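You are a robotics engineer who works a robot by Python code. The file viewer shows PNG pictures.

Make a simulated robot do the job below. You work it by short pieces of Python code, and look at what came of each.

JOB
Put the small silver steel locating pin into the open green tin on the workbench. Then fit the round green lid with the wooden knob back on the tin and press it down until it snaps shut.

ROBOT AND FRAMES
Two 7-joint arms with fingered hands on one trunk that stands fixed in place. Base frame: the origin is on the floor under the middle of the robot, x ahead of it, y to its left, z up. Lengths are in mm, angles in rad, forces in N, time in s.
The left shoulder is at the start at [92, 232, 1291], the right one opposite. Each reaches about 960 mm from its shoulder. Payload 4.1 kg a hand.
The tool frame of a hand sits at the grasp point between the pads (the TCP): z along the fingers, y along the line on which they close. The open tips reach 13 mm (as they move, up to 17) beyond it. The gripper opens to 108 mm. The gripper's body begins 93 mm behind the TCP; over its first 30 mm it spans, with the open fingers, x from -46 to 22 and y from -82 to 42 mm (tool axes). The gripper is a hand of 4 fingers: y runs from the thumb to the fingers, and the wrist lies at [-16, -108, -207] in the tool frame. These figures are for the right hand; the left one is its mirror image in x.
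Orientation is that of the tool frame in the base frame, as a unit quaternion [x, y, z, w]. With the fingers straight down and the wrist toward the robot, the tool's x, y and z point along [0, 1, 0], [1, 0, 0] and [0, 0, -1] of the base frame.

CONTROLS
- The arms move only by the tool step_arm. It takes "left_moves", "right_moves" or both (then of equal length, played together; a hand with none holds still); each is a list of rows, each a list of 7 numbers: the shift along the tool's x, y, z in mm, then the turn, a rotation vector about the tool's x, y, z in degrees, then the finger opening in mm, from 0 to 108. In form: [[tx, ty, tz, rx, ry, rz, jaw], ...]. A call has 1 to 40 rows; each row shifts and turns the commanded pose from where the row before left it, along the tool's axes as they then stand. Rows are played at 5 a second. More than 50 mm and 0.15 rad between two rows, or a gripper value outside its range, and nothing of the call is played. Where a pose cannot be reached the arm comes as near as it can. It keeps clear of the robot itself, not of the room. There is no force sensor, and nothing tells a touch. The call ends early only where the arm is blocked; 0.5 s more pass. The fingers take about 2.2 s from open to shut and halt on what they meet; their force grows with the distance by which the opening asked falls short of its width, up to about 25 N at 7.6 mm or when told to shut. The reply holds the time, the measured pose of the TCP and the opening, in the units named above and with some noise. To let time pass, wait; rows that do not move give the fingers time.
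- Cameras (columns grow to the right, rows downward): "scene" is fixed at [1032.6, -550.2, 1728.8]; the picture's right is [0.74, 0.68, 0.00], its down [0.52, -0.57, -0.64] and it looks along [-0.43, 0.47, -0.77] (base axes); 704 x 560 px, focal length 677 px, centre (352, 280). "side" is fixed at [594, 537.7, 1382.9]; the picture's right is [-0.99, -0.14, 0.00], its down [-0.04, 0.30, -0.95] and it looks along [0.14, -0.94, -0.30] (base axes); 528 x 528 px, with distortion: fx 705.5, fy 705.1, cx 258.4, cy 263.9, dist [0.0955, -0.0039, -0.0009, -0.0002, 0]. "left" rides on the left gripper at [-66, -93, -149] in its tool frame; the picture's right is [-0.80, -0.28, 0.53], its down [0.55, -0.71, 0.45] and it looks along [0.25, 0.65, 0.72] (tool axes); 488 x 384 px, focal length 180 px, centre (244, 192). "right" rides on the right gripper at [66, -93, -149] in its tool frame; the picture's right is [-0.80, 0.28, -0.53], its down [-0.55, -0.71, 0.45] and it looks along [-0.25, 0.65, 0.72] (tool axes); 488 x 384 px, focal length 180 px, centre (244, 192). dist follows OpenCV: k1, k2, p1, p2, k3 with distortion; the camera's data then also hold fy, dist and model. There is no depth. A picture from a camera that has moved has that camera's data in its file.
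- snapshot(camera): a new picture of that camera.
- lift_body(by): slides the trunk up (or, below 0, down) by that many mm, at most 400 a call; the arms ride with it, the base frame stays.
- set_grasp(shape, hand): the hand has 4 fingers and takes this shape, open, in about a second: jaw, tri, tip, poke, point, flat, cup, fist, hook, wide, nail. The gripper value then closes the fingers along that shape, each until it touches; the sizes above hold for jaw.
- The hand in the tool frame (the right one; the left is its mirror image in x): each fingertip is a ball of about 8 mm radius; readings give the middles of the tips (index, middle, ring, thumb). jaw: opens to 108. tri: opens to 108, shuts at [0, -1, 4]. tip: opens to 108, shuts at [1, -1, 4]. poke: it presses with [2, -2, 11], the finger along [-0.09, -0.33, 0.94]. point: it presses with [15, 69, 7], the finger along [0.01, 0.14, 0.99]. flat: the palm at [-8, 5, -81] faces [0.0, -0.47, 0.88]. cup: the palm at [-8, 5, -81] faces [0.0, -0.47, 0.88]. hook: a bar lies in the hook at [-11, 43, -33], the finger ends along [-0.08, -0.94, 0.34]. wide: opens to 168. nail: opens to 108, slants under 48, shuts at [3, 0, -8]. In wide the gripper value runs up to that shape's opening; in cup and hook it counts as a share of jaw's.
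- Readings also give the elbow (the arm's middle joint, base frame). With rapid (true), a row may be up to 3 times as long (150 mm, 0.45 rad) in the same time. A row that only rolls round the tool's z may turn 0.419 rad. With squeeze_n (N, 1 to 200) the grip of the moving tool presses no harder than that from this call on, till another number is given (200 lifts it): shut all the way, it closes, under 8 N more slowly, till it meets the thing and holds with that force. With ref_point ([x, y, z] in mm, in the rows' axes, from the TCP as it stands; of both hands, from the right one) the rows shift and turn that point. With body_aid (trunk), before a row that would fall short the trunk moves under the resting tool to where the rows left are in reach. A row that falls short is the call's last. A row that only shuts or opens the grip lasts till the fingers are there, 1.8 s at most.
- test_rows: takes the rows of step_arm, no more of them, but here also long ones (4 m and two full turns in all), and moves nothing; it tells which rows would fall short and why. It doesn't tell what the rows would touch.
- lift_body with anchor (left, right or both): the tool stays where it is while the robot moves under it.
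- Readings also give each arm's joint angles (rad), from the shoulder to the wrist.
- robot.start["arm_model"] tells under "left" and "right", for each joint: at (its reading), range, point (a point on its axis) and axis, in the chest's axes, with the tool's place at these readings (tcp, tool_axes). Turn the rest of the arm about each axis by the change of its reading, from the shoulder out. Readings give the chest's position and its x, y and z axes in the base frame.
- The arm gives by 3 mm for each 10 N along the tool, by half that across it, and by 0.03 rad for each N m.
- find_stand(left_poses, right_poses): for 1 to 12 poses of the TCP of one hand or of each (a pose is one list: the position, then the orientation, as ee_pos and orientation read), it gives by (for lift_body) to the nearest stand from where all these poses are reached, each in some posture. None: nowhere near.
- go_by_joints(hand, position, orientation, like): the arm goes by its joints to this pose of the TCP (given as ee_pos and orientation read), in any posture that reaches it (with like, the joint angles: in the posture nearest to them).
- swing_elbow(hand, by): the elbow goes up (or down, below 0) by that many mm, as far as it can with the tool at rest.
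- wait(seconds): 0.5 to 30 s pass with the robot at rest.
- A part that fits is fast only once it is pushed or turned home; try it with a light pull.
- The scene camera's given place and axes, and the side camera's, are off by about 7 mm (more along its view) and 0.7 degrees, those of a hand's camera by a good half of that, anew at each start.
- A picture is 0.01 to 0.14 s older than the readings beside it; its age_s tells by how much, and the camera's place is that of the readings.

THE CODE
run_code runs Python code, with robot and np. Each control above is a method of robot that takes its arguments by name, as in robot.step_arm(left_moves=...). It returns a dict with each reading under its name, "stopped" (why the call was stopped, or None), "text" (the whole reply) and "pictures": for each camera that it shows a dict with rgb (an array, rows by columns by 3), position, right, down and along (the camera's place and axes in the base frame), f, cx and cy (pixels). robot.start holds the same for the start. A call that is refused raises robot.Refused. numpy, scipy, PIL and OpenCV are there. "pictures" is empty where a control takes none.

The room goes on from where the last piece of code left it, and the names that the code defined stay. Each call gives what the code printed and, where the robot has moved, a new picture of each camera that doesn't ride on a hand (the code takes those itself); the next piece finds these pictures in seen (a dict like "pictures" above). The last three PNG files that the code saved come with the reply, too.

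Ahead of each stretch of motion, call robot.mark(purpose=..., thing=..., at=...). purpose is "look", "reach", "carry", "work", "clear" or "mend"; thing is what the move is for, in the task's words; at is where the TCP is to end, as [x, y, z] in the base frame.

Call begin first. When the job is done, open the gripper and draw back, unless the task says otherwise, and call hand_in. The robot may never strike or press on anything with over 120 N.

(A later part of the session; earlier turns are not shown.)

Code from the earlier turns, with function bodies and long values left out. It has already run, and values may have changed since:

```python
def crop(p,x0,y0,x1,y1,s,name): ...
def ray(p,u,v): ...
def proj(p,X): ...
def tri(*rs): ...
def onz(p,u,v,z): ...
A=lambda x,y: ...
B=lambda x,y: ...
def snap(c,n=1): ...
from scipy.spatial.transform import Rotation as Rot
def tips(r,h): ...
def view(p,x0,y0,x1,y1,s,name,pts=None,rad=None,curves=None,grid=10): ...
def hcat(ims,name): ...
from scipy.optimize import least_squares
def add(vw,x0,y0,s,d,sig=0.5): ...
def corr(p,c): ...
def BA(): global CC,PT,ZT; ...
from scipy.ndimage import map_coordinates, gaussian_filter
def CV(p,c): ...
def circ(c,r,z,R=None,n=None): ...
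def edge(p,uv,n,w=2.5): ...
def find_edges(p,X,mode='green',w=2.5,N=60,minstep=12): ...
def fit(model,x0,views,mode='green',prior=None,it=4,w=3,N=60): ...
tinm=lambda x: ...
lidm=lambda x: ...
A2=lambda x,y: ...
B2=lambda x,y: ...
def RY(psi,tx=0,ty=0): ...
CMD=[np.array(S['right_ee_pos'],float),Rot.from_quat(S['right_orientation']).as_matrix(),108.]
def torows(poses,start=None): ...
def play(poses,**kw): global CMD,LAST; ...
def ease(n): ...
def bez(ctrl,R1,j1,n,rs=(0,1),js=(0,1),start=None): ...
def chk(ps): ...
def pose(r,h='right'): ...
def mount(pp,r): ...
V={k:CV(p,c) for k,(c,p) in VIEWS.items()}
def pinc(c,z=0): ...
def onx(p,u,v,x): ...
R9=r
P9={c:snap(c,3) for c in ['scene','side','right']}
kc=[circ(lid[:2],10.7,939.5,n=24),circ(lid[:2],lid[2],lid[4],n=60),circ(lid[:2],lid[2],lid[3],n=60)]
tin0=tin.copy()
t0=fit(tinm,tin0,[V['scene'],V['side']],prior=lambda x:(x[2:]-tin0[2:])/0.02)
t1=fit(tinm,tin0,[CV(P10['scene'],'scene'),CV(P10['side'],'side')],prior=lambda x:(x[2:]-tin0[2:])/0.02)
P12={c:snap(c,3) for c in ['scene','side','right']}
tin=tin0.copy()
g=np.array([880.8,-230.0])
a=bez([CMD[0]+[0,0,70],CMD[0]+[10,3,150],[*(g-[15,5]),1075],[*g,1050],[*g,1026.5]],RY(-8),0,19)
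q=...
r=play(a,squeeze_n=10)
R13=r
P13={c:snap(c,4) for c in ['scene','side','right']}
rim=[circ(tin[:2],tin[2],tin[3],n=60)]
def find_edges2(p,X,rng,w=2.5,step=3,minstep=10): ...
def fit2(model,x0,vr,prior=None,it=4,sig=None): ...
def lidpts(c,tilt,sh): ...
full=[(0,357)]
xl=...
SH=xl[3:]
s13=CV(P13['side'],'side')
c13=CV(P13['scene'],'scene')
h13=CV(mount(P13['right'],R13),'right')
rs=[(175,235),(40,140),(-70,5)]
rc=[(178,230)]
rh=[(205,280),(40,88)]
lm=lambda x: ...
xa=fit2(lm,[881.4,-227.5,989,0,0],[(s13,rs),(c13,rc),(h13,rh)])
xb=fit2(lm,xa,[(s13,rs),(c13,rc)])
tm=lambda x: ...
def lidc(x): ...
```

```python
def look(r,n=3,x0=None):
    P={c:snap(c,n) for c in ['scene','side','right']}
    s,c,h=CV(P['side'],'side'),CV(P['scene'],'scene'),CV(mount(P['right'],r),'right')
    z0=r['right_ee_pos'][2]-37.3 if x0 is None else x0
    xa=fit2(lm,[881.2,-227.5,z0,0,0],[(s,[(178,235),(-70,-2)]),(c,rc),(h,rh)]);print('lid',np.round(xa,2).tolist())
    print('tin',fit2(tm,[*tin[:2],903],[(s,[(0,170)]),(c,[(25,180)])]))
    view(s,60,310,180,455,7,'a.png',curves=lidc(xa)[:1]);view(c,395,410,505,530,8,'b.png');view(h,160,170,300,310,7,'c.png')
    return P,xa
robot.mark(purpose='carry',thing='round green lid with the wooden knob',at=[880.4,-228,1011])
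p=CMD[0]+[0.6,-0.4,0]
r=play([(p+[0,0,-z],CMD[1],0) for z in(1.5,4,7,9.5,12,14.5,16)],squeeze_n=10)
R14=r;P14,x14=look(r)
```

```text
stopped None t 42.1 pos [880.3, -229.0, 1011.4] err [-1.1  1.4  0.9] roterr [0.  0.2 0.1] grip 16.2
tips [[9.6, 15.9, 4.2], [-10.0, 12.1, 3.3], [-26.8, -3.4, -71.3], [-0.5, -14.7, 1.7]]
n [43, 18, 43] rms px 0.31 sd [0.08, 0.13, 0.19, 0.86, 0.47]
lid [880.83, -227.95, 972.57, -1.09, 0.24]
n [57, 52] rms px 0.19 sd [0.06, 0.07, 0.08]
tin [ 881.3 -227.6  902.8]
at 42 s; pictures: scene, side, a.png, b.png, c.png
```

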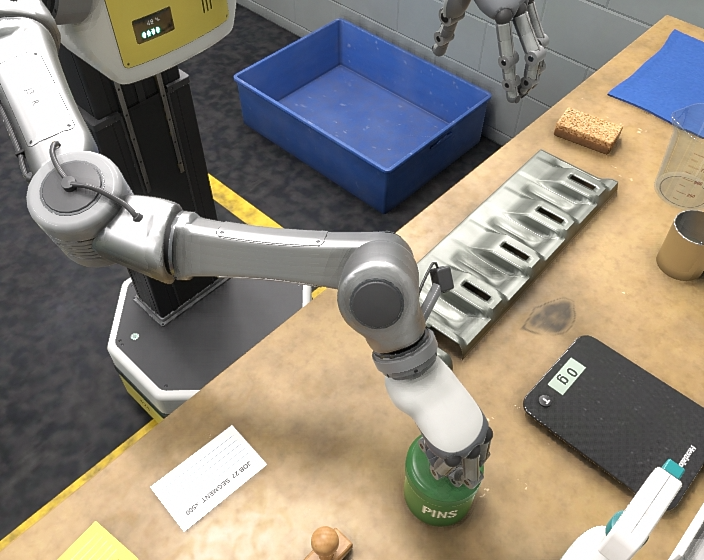

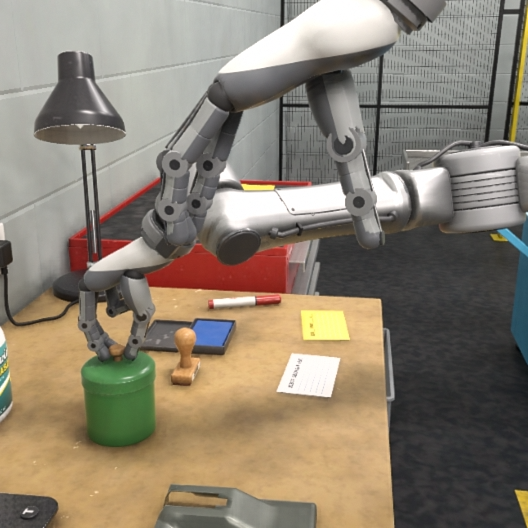

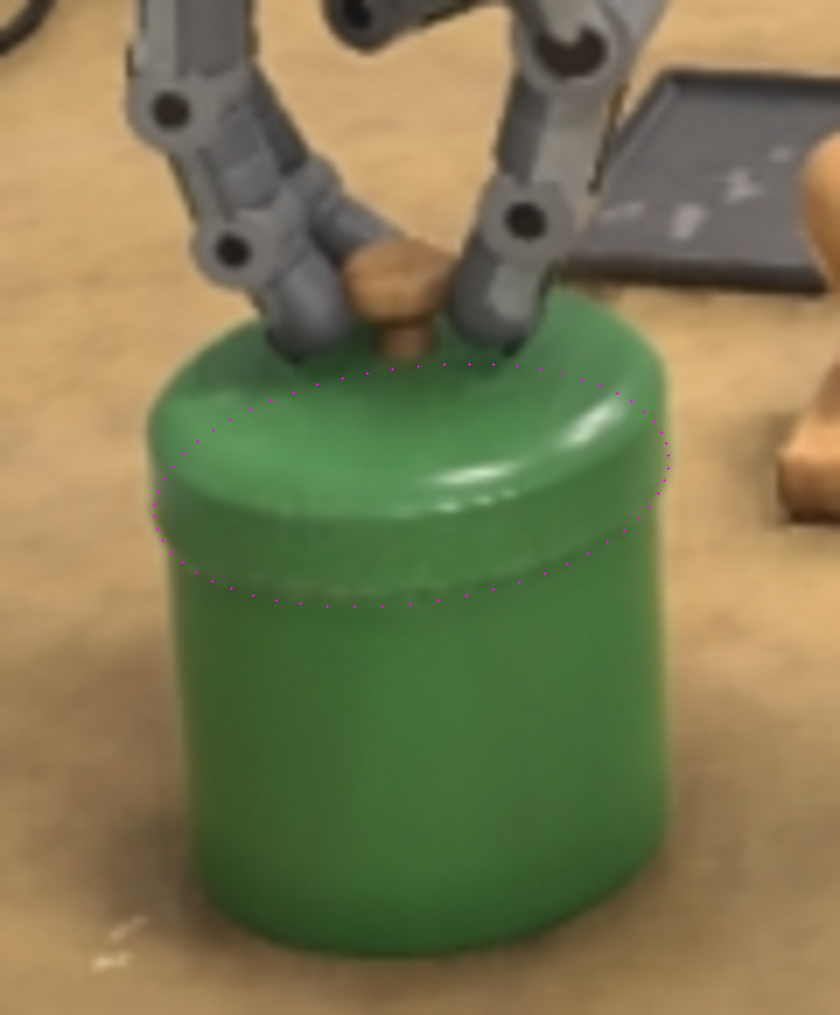

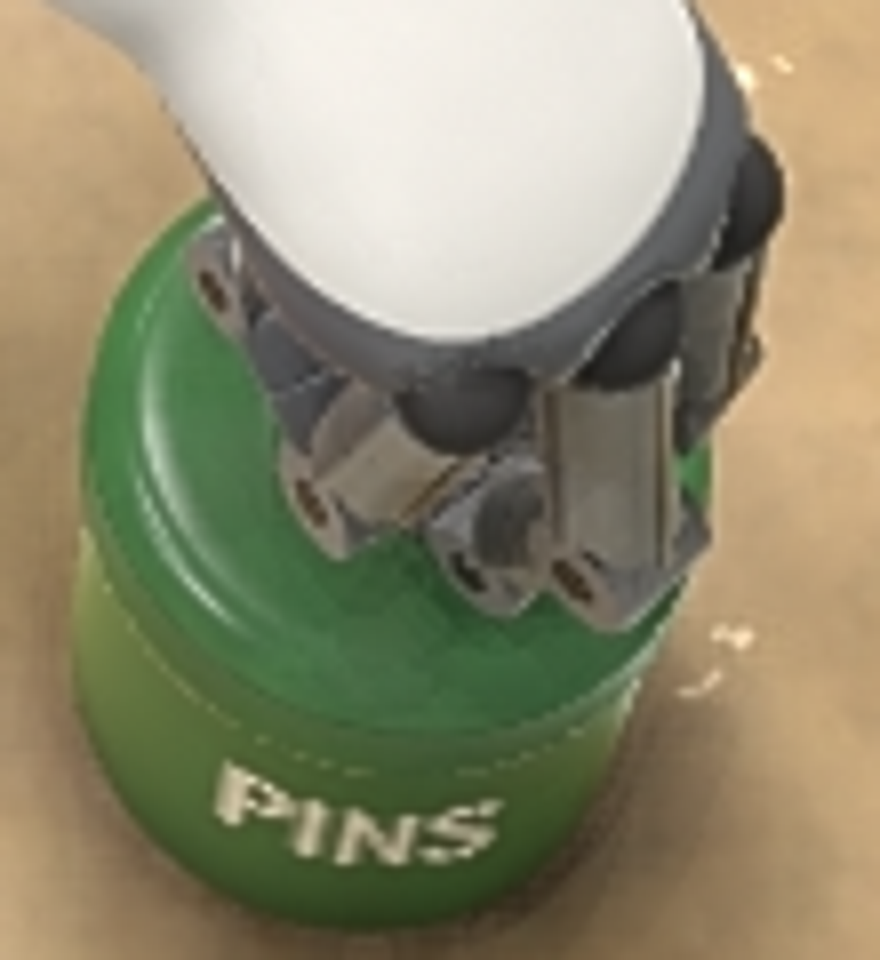

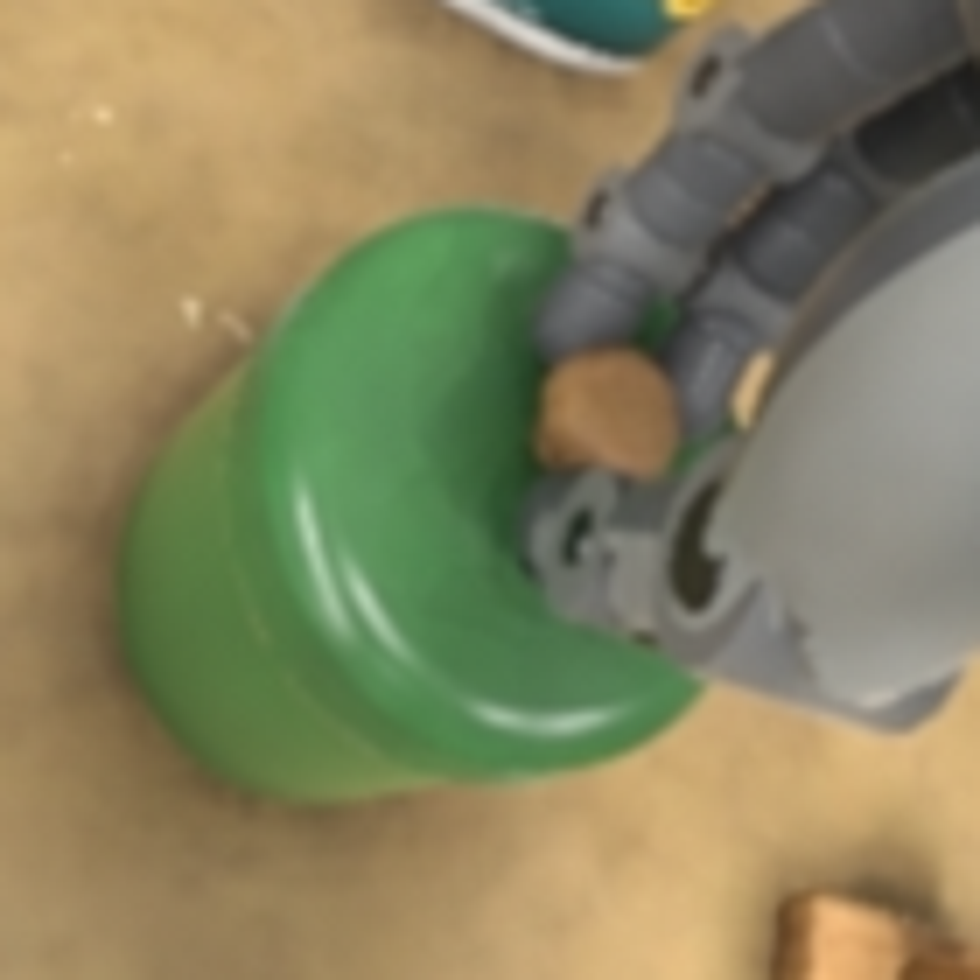

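```python
robot.mark(purpose='work',thing='round green lid with the wooden knob',at=[880.6,-228.6,1002])
p=CMD[0]+[0.3,0.3,0]
r=play([(p+[0,0,-z],CMD[1],0) for z in(2,4.5,7,9.5,12,14)],squeeze_n=10)
R15=r;P15,x15=look(r)
```

```text
stopped None t 43.8 pos [879.5, -229.5, 1004.7] err [-2.2  0.6  8.2] roterr [ 0.  0. -0.] grip 16.1
tips [[9.5, 14.7, 3.7], [-8.5, 11.9, 3.2], [-26.8, -3.4, -71.3], [0.8, -15.0, 2.9]]
n [43, 18, 43] rms px 0.39 sd [0.11, 0.18, 0.24, 0.9, 0.55]
lid [881.37, -229.68, 966.28, -2.84, -1.67]
n [57, 52] rms px 0.25 sd [0.07, 0.07, 0.08]
tin [ 881.3 -227.6  902.8]
at 44 s; pictures: scene, side, a.png, b.png, c.png
```

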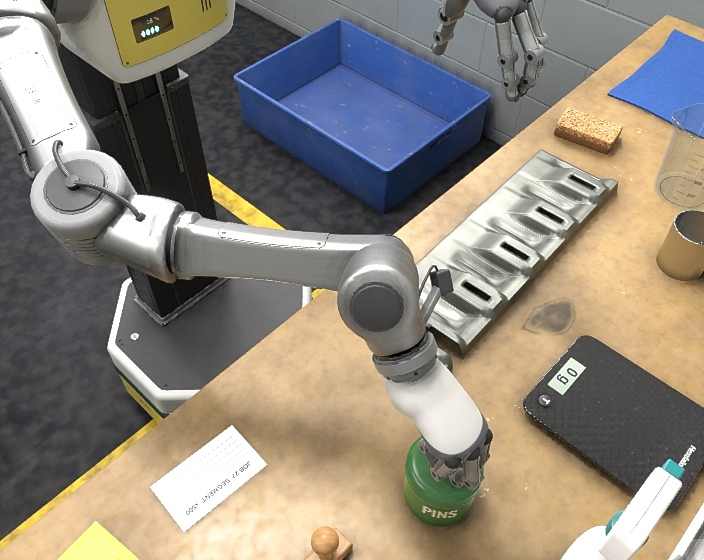

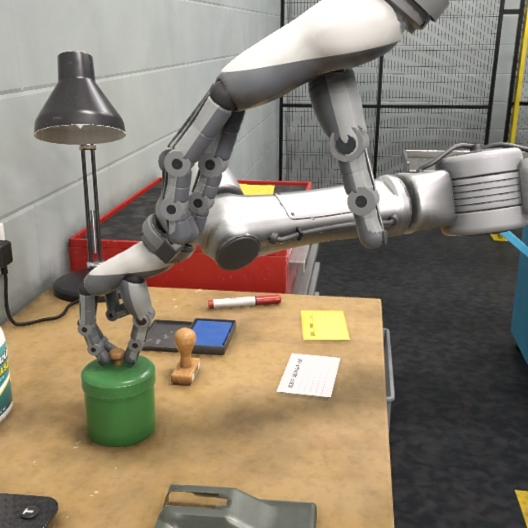

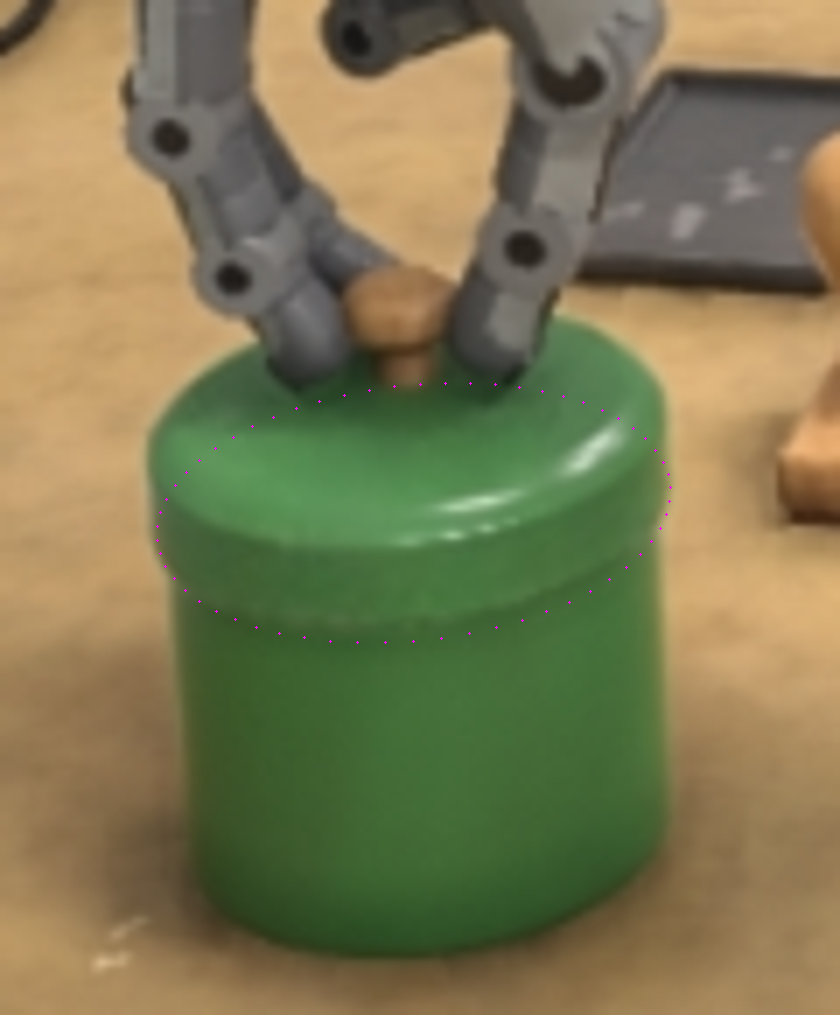

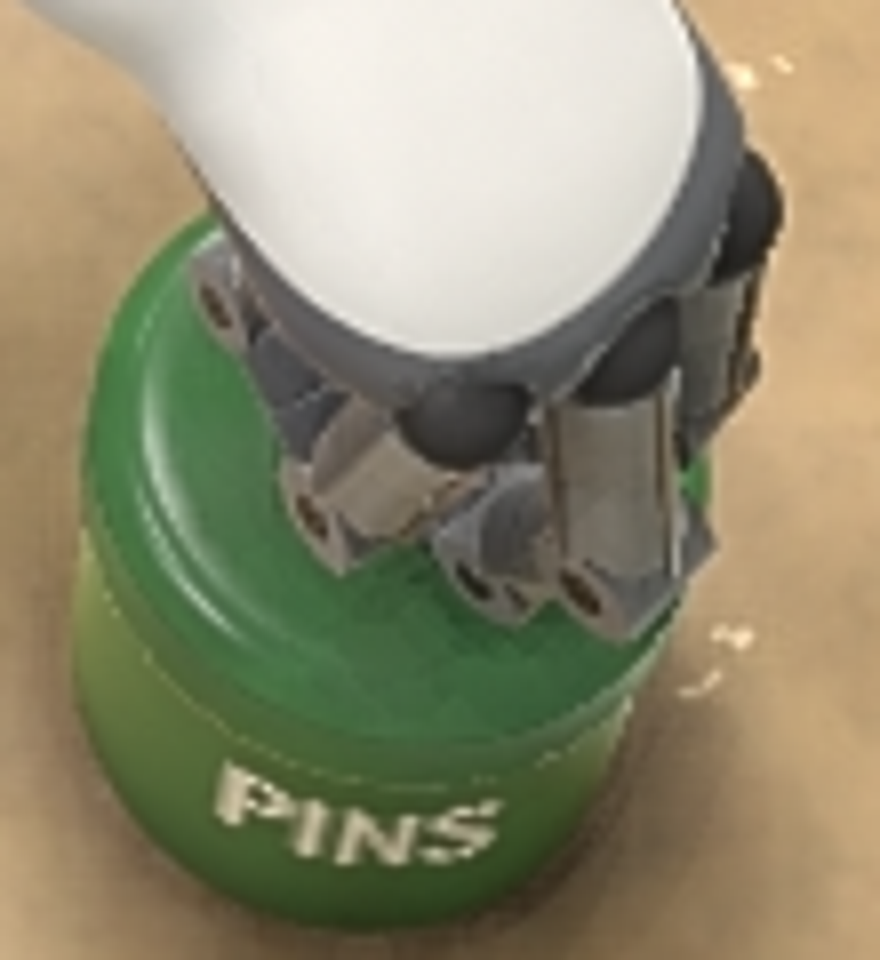

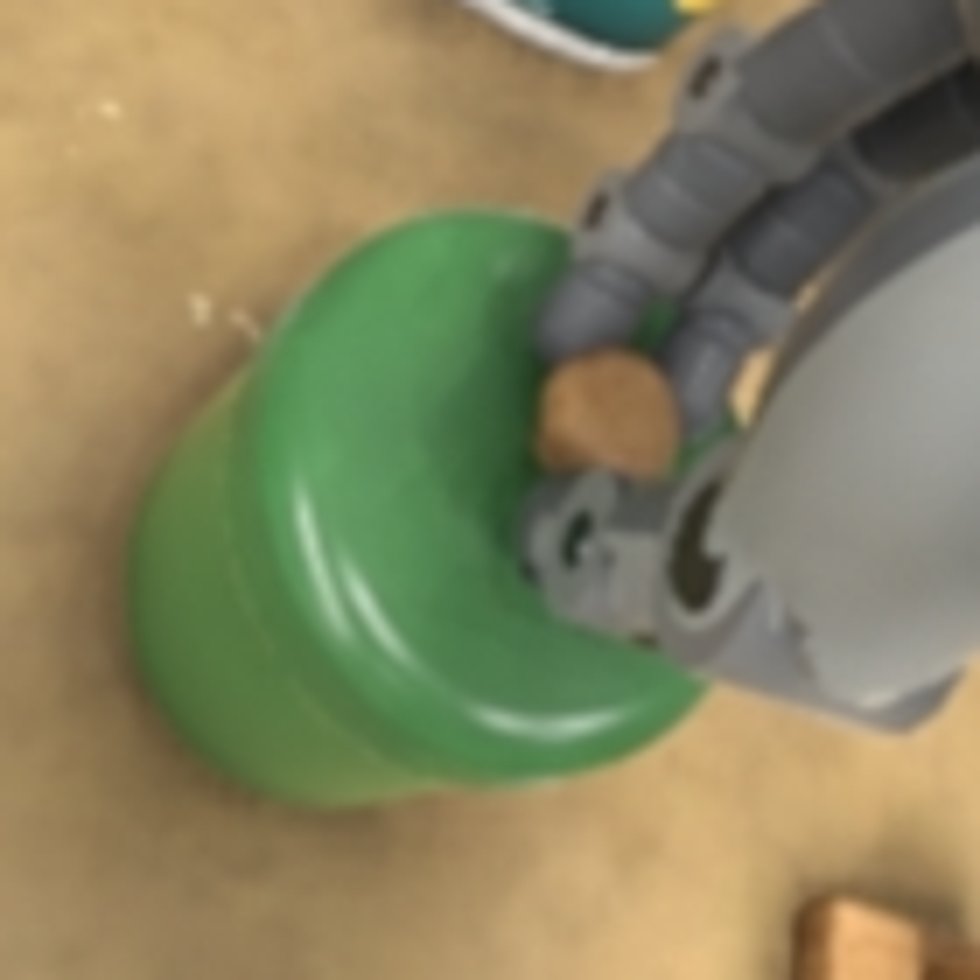

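```python
def lidz(P):
    s,c=CV(P['side'],'side'),CV(P['scene'],'scene')
    x=fit2(lambda x:lidpts(x[:3],[0,0],SH),[881.2,-227.5,968],[(s,[(178,235),(-70,-2)]),(c,rc)])
    im=P['side']['rgb'][340:372,104:130];w=np.clip(im[...,0]-im[...,1]-15,0,None)*(im[...,2]<110)
    return np.round(x,2).tolist()
print(lidz(P14),lidz(P15))
p=CMD[0]+[0.5,0.6,0]
r=play([(p+[0,0,-z],CMD[1],0) for z in(2,4,6,8,8)],squeeze_n=10)
R16=r;P16,x16=look(r);print(lidz(P16))
hcat([view(P['side'],70,335,165,415,6,None) for P in(P14,P15,P16)],'c.png')
```

```text
n [43, 18] rms px 0.11 sd [0.11, 0.28, 0.16]
n [43, 18] rms px 0.11 sd [0.11, 0.28, 0.15]
[880.81, -228.41, 972.51] [880.92, -227.59, 967.85]
stopped None t 45.3 pos [880.3, -227.1, 1004.6] err [-1.9  2.4 16.1] roterr [ 0.1 -0.4  0.3] grip 18.2
tips [[8.7, 14.8, 4.3], [-9.9, 12.0, 3.5], [-26.8, -3.4, -71.3], [0.1, -15.4, 1.1]]
n [43, 18, 43] rms px 0.27 sd [0.08, 0.12, 0.18, 0.79, 0.49]
lid [881.08, -227.3, 967.23, -3.35, -0.77]
n [57, 52] rms px 0.26 sd [0.07, 0.07, 0.08]
tin [ 881.4 -227.5  902.7]
n [43, 18] rms px 0.1 sd [0.11, 0.28, 0.16]
[881.04, -227.49, 967.85]
at 45 s; pictures: scene, side, a.png, b.png, c.png
```

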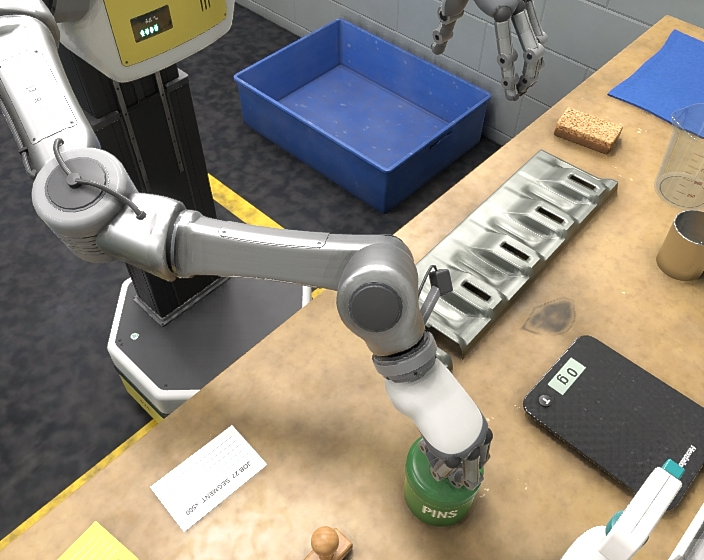

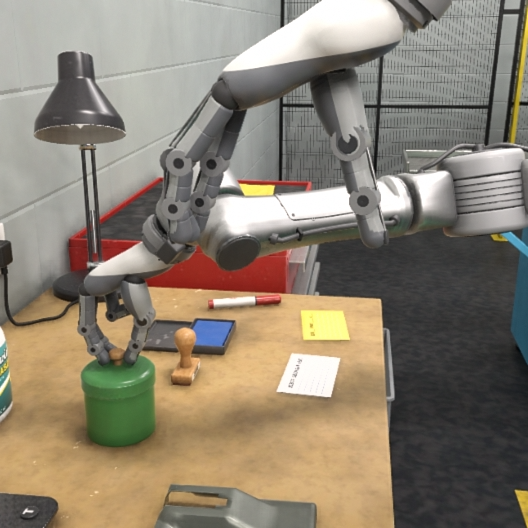

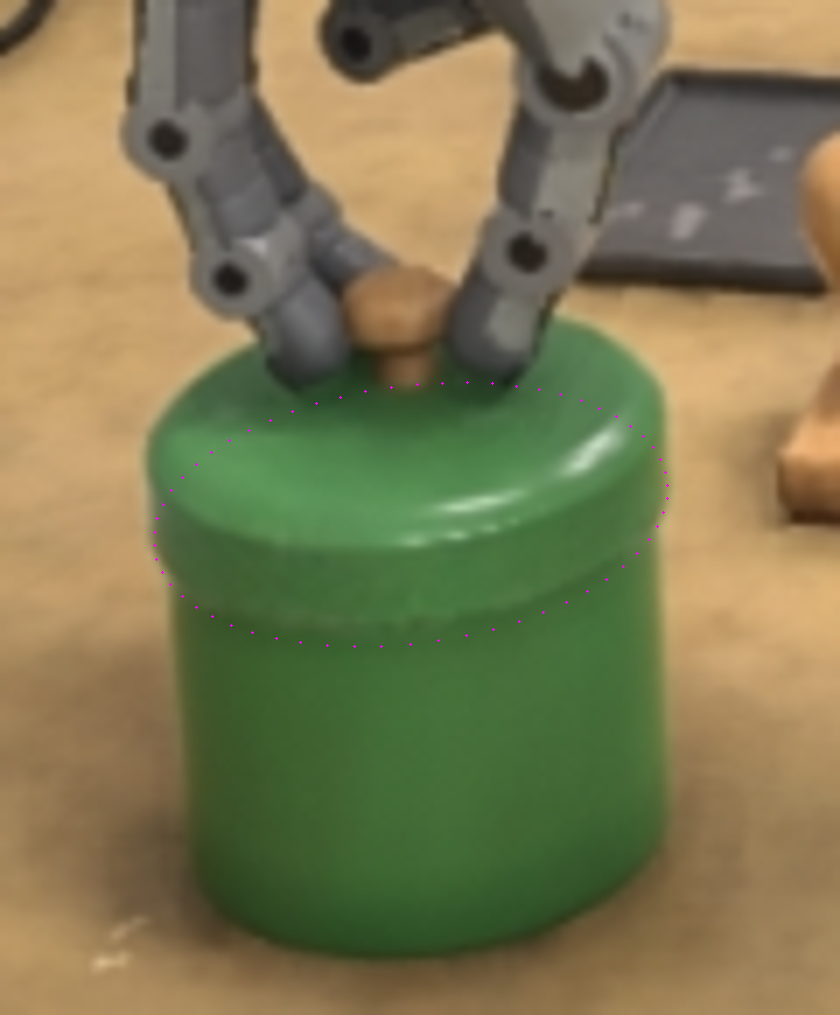

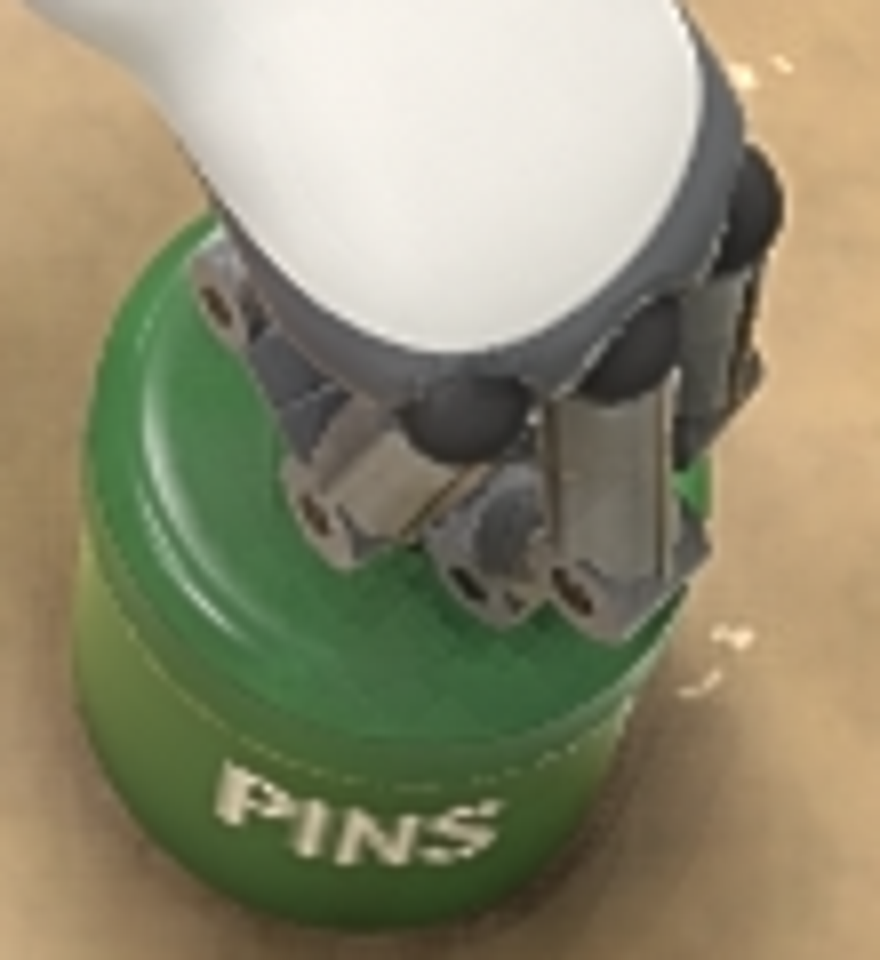

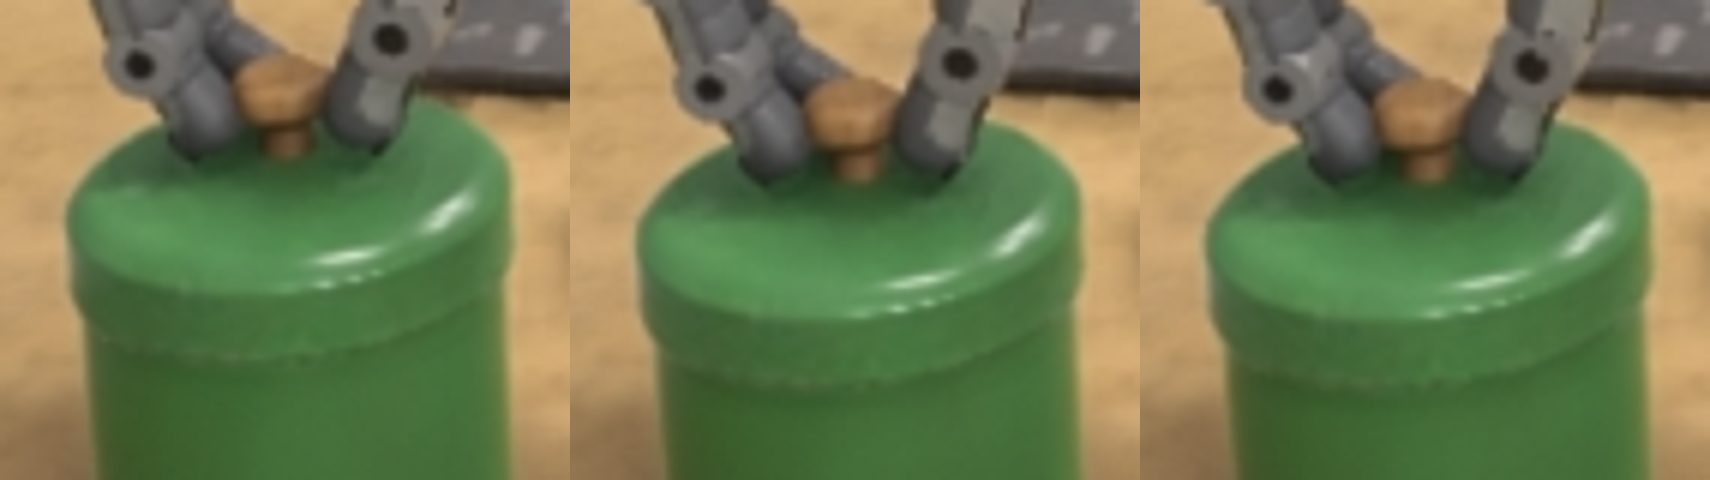

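```python
robot.mark(purpose='work',thing='round green lid with the wooden knob',at=[880.5,-228,1009.5])
p=CMD[0].copy();p[:2]+=[-0.4,-0.3]
r=play([(np.r_[p[:2],z],CMD[1],0) for z in(992,997,1002,1005,1008,1010)],squeeze_n=10)
R17=r;P17,x17=look(r);print(lidz(P17))
hcat([view(P['side'],70,335,165,455,7,None) for P in(P16,P17)],'c.png')
```

```text
stopped None t 47.0 pos [881.2, -228.8, 1011.1] err [-0.6  1.   1.1] roterr [-0.2  0.1  0.1] grip 15.6
tips [[8.7, 14.8, 4.3], [-9.9, 12.0, 3.5], [-26.8, -3.4, -71.3], [0.2, -14.8, 2.8]]
n [43, 18, 43] rms px 0.21 sd [0.09, 0.14, 0.17, 0.74, 0.45]
lid [882.58, -228.74, 972.35, -1.28, -0.42]
n [57, 52] rms px 0.24 sd [0.06, 0.07, 0.08]
tin [ 881.7 -227.7  902.8]
n [43, 18] rms px 0.11 sd [0.11, 0.28, 0.15]
[882.21, -228.03, 972.86]
at 47 s; pictures: scene, side, a.png, b.png, c.png
```

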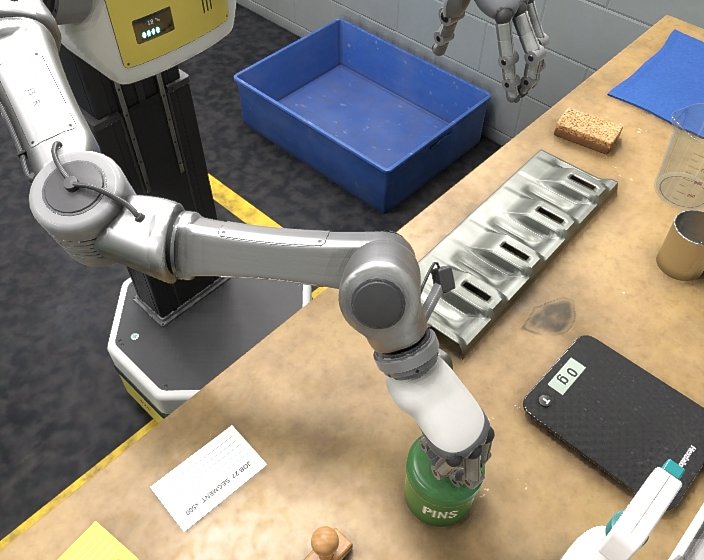

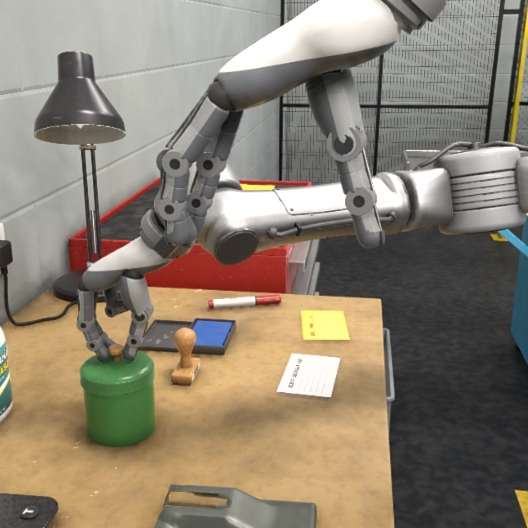

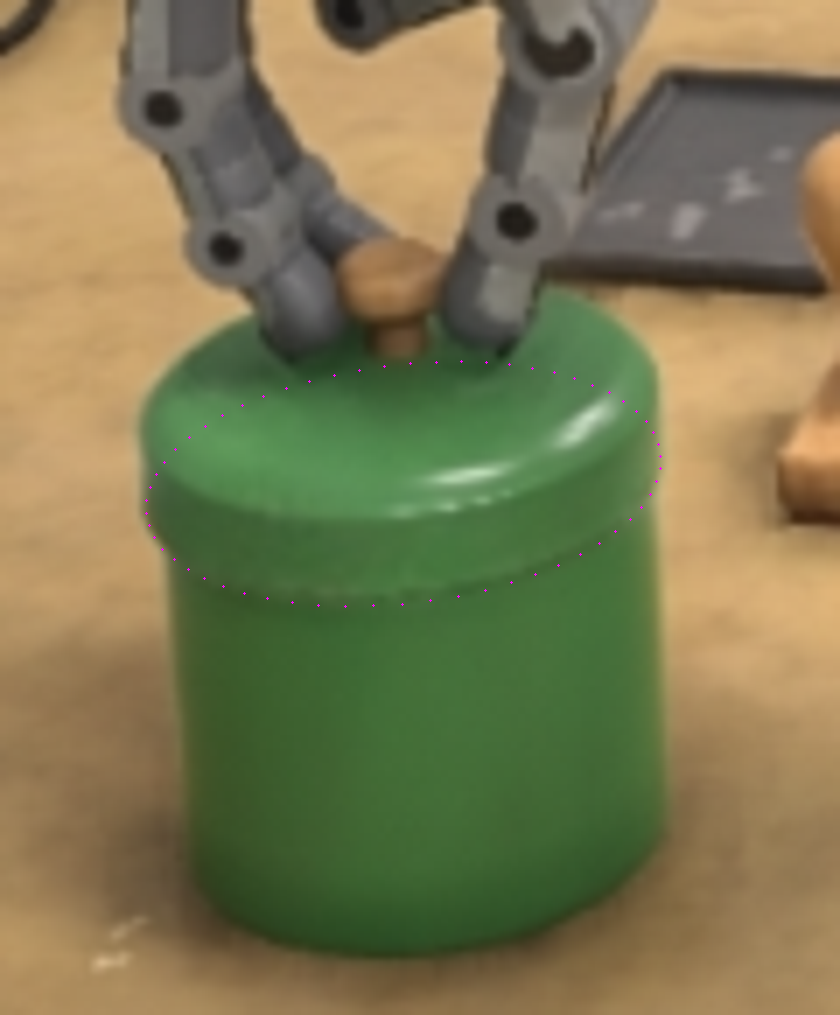

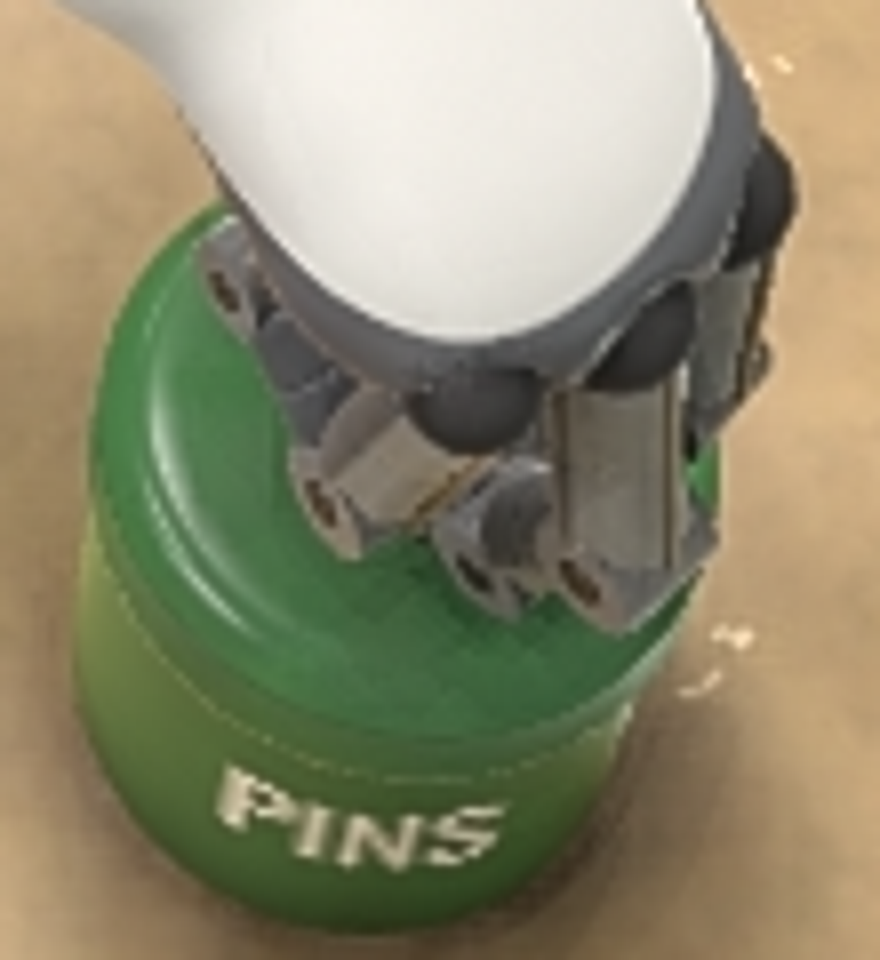

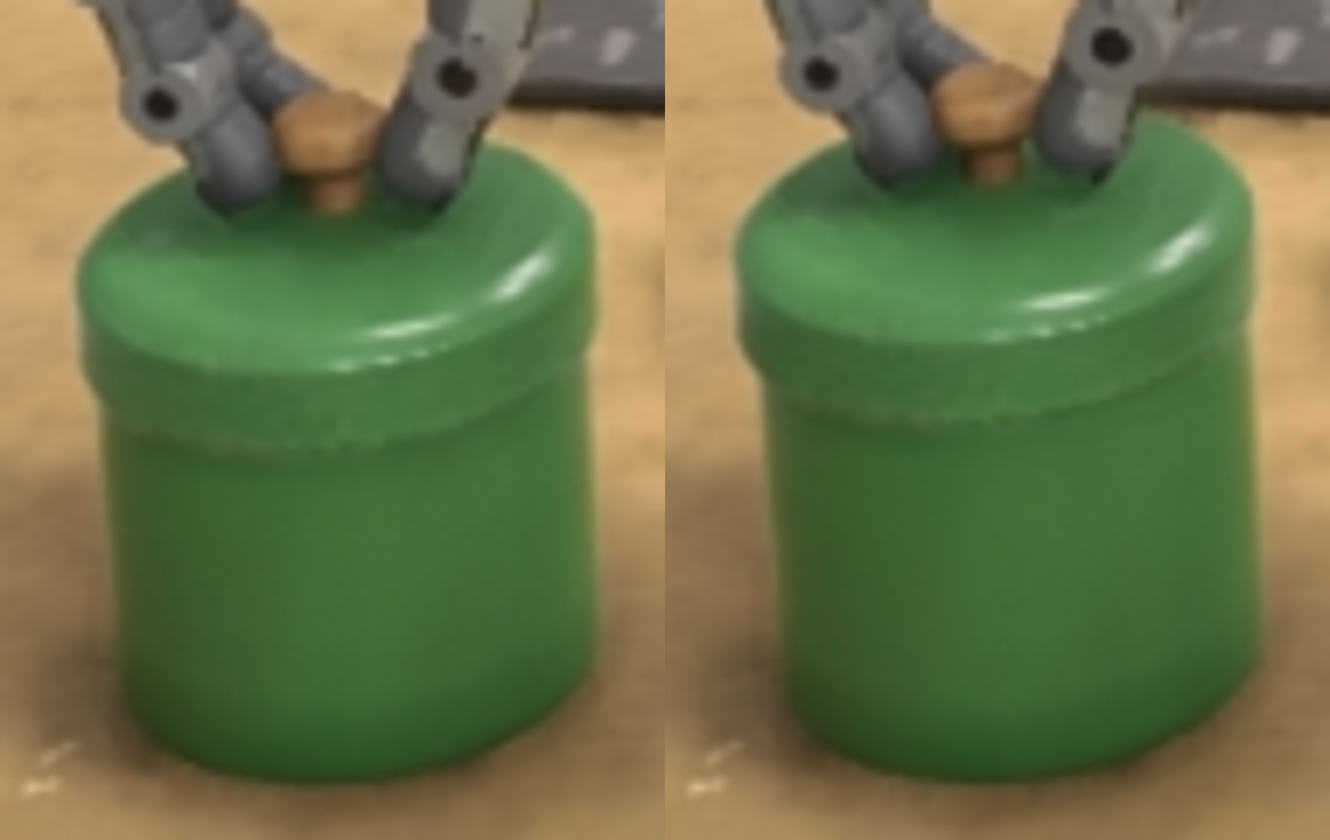

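```python
for n,r in [('13',R13),('14',R14),('15',R15),('16',R16),('17',R17)]:
    print(n,r['right_ee_pos'],r['chest position'],r['chest axes'][0],r['chest axes'][2],'L',r['left_ee_pos'],r['right_joint angles'],r['trunk travel left (down, up)'])
print(R16['text'])
hcat([view(P['side'],75,345,162,410,7,None) for P in(P15,P16)],'a.png')
d=np.abs(P15['side']['rgb']-P16['side']['rgb'])*4
view(dict(P15['side'],rgb=d),60,300,180,455,6,'b.png')
```

```text
13 [879.8, -227.6, 1026.9] [6.3, 0.4, 1268.6] [1.0, 0.0, -0.0053] [0.0053, -0.0001, 1.0] L [649.3, 78.1, 1256.6] [1.223, 0.607, -1.0, 1.072, 0.812, -1.161, 0.869] [-775.0, 165.0]
14 [880.3, -229.0, 1011.4] [5.9, -1.1, 1268.5] [1.0, 0.0, -0.0053] [0.0053, -0.0003, 1.0] L [649.4, 78.0, 1256.6] [1.218, 0.606, -1.035, 1.054, 0.82, -1.124, 0.881] [-775.0, 165.0]
15 [879.5, -229.5, 1004.7] [5.0, 1.1, 1267.2] [1.0, -0.0001, -0.0029] [0.0029, 0.0002, 1.0] L [646.7, 78.8, 1258.0] [1.213, 0.593, -1.035, 1.031, 0.813, -1.107, 0.878] [-775.0, 165.0]
16 [880.3, -227.1, 1004.6] [1.4, 0.3, 1268.6] [1.0, 0.0, -0.0008] [0.0008, 0.0004, 1.0] L [646.1, 78.8, 1258.6] [1.213, 0.585, -1.035, 1.016, 0.813, -1.096, 0.867] [-775.0, 165.0]
17 [881.2, -228.8, 1011.1] [6.4, -0.3, 1267.6] [1.0, 0.0, -0.0053] [0.0053, -0.0001, 1.0] L [648.5, 78.3, 1257.4] [1.216, 0.599, -1.026, 1.049, 0.813, -1.127, 0.876] [-775.0, 165.0]
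clock: 45.3
left_ee_pos: [646.1, 78.8, 1258.6]
left_orientation: [0.707, 0.708, -0.001, 0.0]
left_grip_width: 107.8
left_shape: jaw
left_fingertips: [[-9.1, 60.6, 4.4], [9.6, 61.4, 3.9], [28.7, 61.7, 0.2], [7.0, -61.2, 2.1]]
left_joint angles: [1.667, 0.918, -1.168, 1.997, 1.241, -1.567, 1.431]
left_elbow: [419.1, 408.3, 1388.8]
right_ee_pos: [880.3, -227.1, 1004.6]
right_orientation: [0.753, 0.658, 0.003, 0.002]
right_grip_width: 18.2
right_shape: tri
right_fingertips: [[8.7, 14.8, 4.3], [-9.9, 12.0, 3.5], [-26.8, -3.4, -71.3], [0.1, -15.4, 1.1]]
right_joint angles: [1.213, 0.585, -1.035, 1.016, 0.813, -1.096, 0.867]
right_elbow: [447.2, -348.7, 1193.6]
right joints allow a turn about the tool's z of: [0.698, -0.698]
trunk travel left (down, up): [-775.0, 165.0]
chest position: [1.4, 0.3, 1268.6]
chest axes: [[1.0, 0.0, -0.0008], [0.0, 1.0, -0.0004], [0.0008, 0.0004, 1.0]]
at 47 s; pictures: a.png, b.png
```

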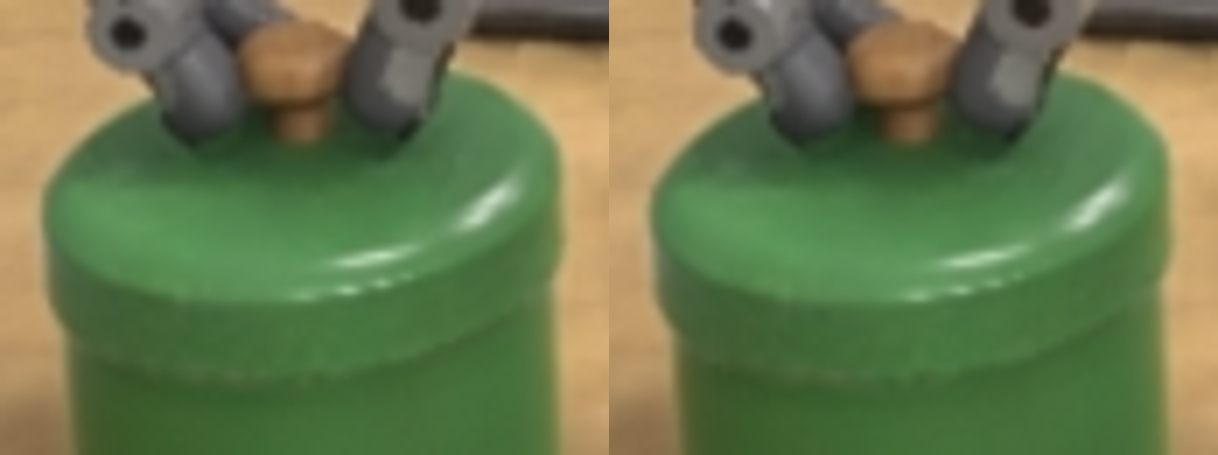

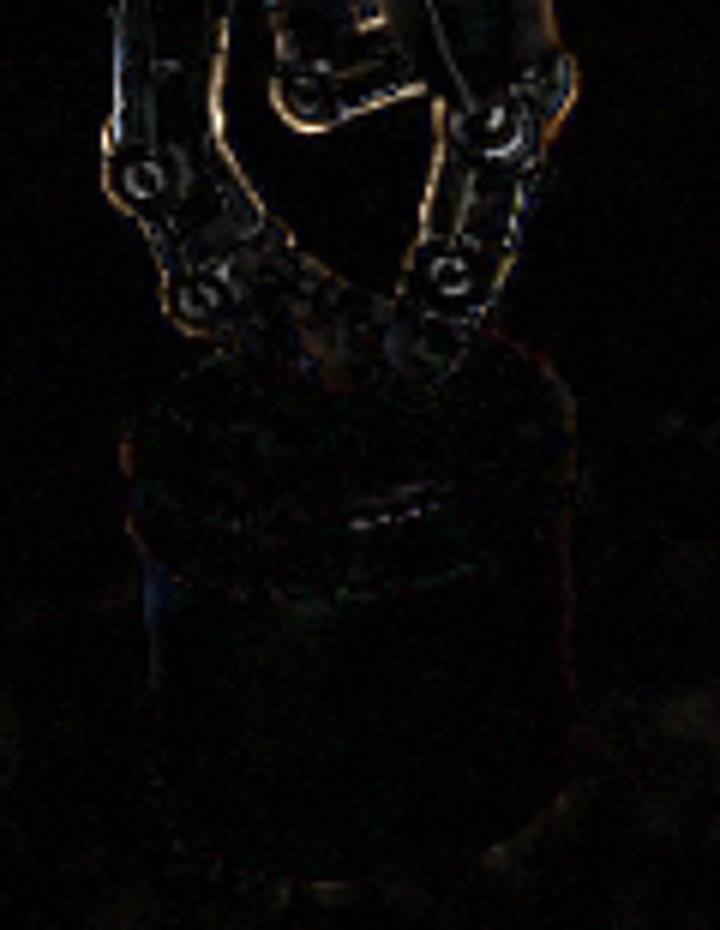

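```python
robot.mark(purpose='mend',thing='round green lid with the wooden knob',at=[880.8,-228.3,1029.5])
a=bez([CMD[0]+[-0.3,0,19]],CMD[1],0,5)
r=play(a,squeeze_n=10)
R18=r;P18={c:snap(c,4) for c in ['scene','side','right']}
s,c,h=CV(P18['side'],'side'),CV(P18['scene'],'scene'),CV(mount(P18['right'],r),'right')
x18=fit2(lm,[881.4,-227.5,r['right_ee_pos'][2]-37.5,0,0],[(s,rs),(c,rc),(h,rh)]);print('all',x18)
print('fixed',fit2(lm,x18,[(s,rs),(c,rc)]))
print('tin',fit2(tm,[*tin[:2],903],[(s,[(0,170)]),(c,[(25,180)])]))
view(s,60,310,180,455,7,'a.png',curves=lidc(x18)[:1])
```

```text
stopped None t 48.5 pos [879.7, -231.3, 1029.4] err [-1.8 -1.5  0.4] roterr [-0.2  0.   0.1] grip 15.7
tips [[8.7, 14.8, 4.3], [-9.9, 12.0, 3.5], [-26.8, -3.4, -71.3], [0.2, -14.8, 2.8]]
n [81, 18, 43] rms px 0.42 sd [0.11, 0.17, 0.13, 0.2, 0.2]
all [ 882.5 -231.9  990.8   -1.    -0.1]
n [81, 18] rms px 0.15 sd [0.12, 0.29, 0.15, 0.19, 0.16]
fixed [ 881.5 -228.6  992.4   -0.6   -0.1]
n [57, 52] rms px 0.24 sd [0.06, 0.07, 0.08]
tin [ 881.7 -227.7  902.8]
at 49 s; pictures: scene, side, a.png
```

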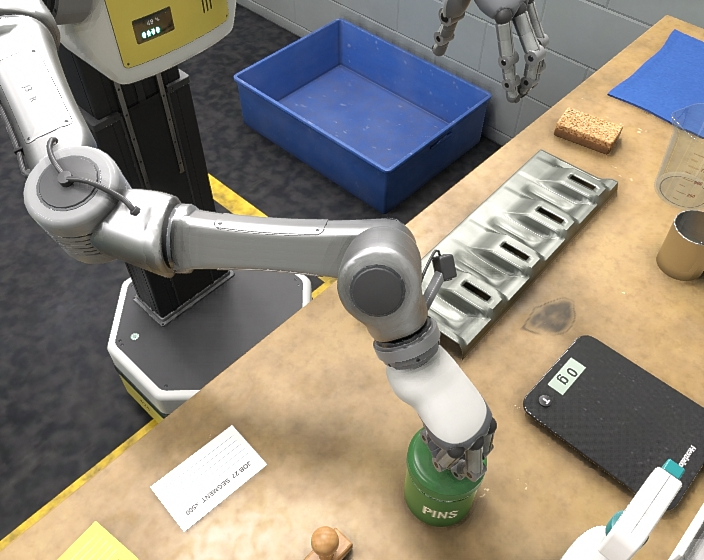

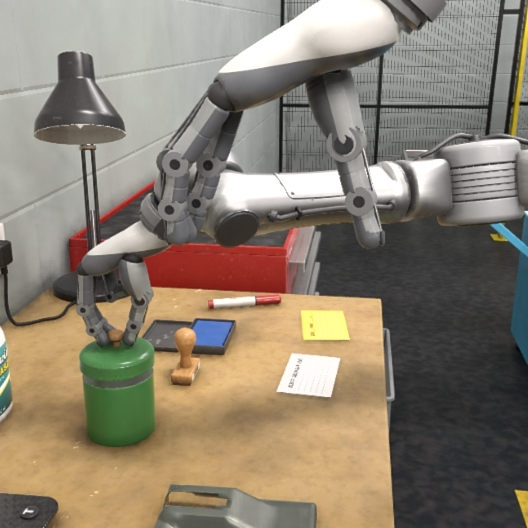

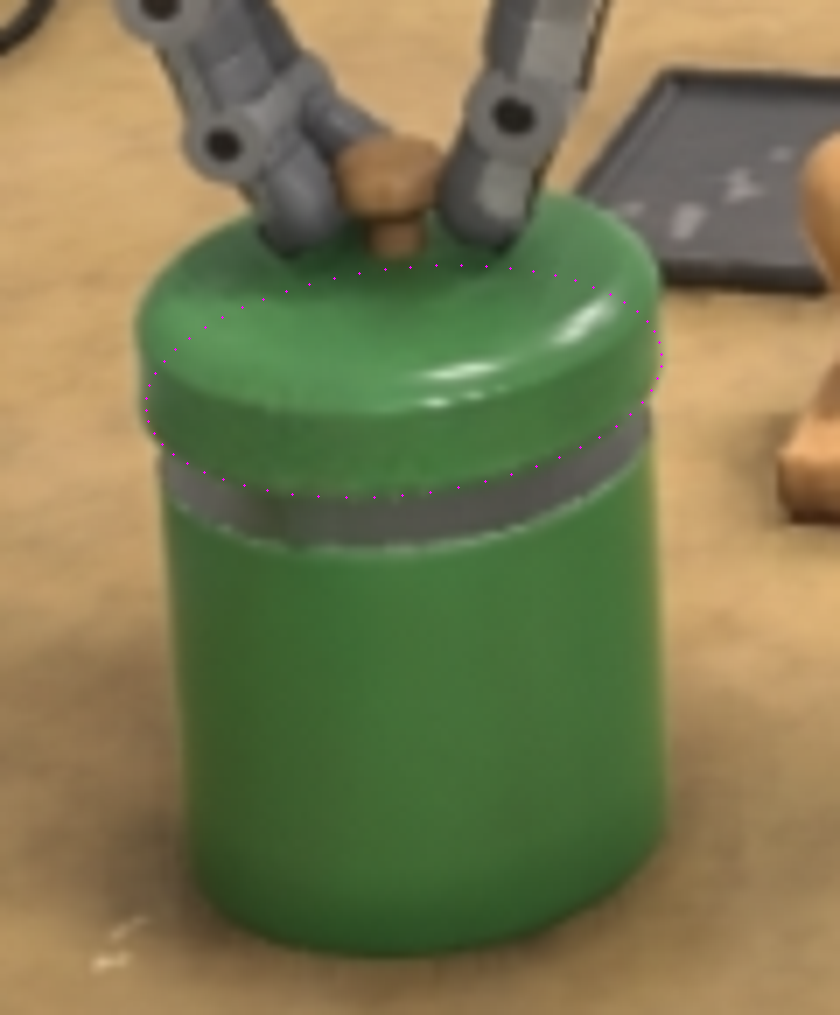

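```python
robot.mark(purpose='work',thing='round green lid with the wooden knob',at=[880.6,-228,1003])
p=CMD[0]+[0.1,0.7,0]
r=play([(np.r_[p[:2],z],CMD[1],0) for z in(1026.5,1022,1017.5,1013,1008.5,1004,1000,996,992,988.5,986,984.5,984.5)],squeeze_n=10)
R19=r;P19,x19=look(r);print(lidz(P19),r['chest axes'][0])
hcat([view(P['side'],70,335,165,415,7,None) for P in(P16,P19)],'c.png')
```

```text
stopped None t 51.6 pos [880.8, -228.0, 1004.7] err [-0.8  1.1 20.2] roterr [ 0.1 -0.3  0.1] grip 18.1
tips [[9.4, 14.1, 3.9], [-9.9, 12.0, 3.5], [-26.8, -3.4, -71.3], [-0.3, -14.3, 1.1]]
n [43, 18, 43] rms px 0.22 sd [0.09, 0.13, 0.18, 0.77, 0.46]
lid [881.78, -228.19, 966.95, -2.42, -0.81]
n [57, 52] rms px 0.24 sd [0.06, 0.07, 0.08]
tin [ 881.8 -227.6  902.6]
n [43, 18] rms px 0.1 sd [0.11, 0.27, 0.15]
[881.44, -227.33, 967.85] [1.0, -0.0001, -0.0002]
at 52 s; pictures: scene, side, a.png, b.png, c.png
```

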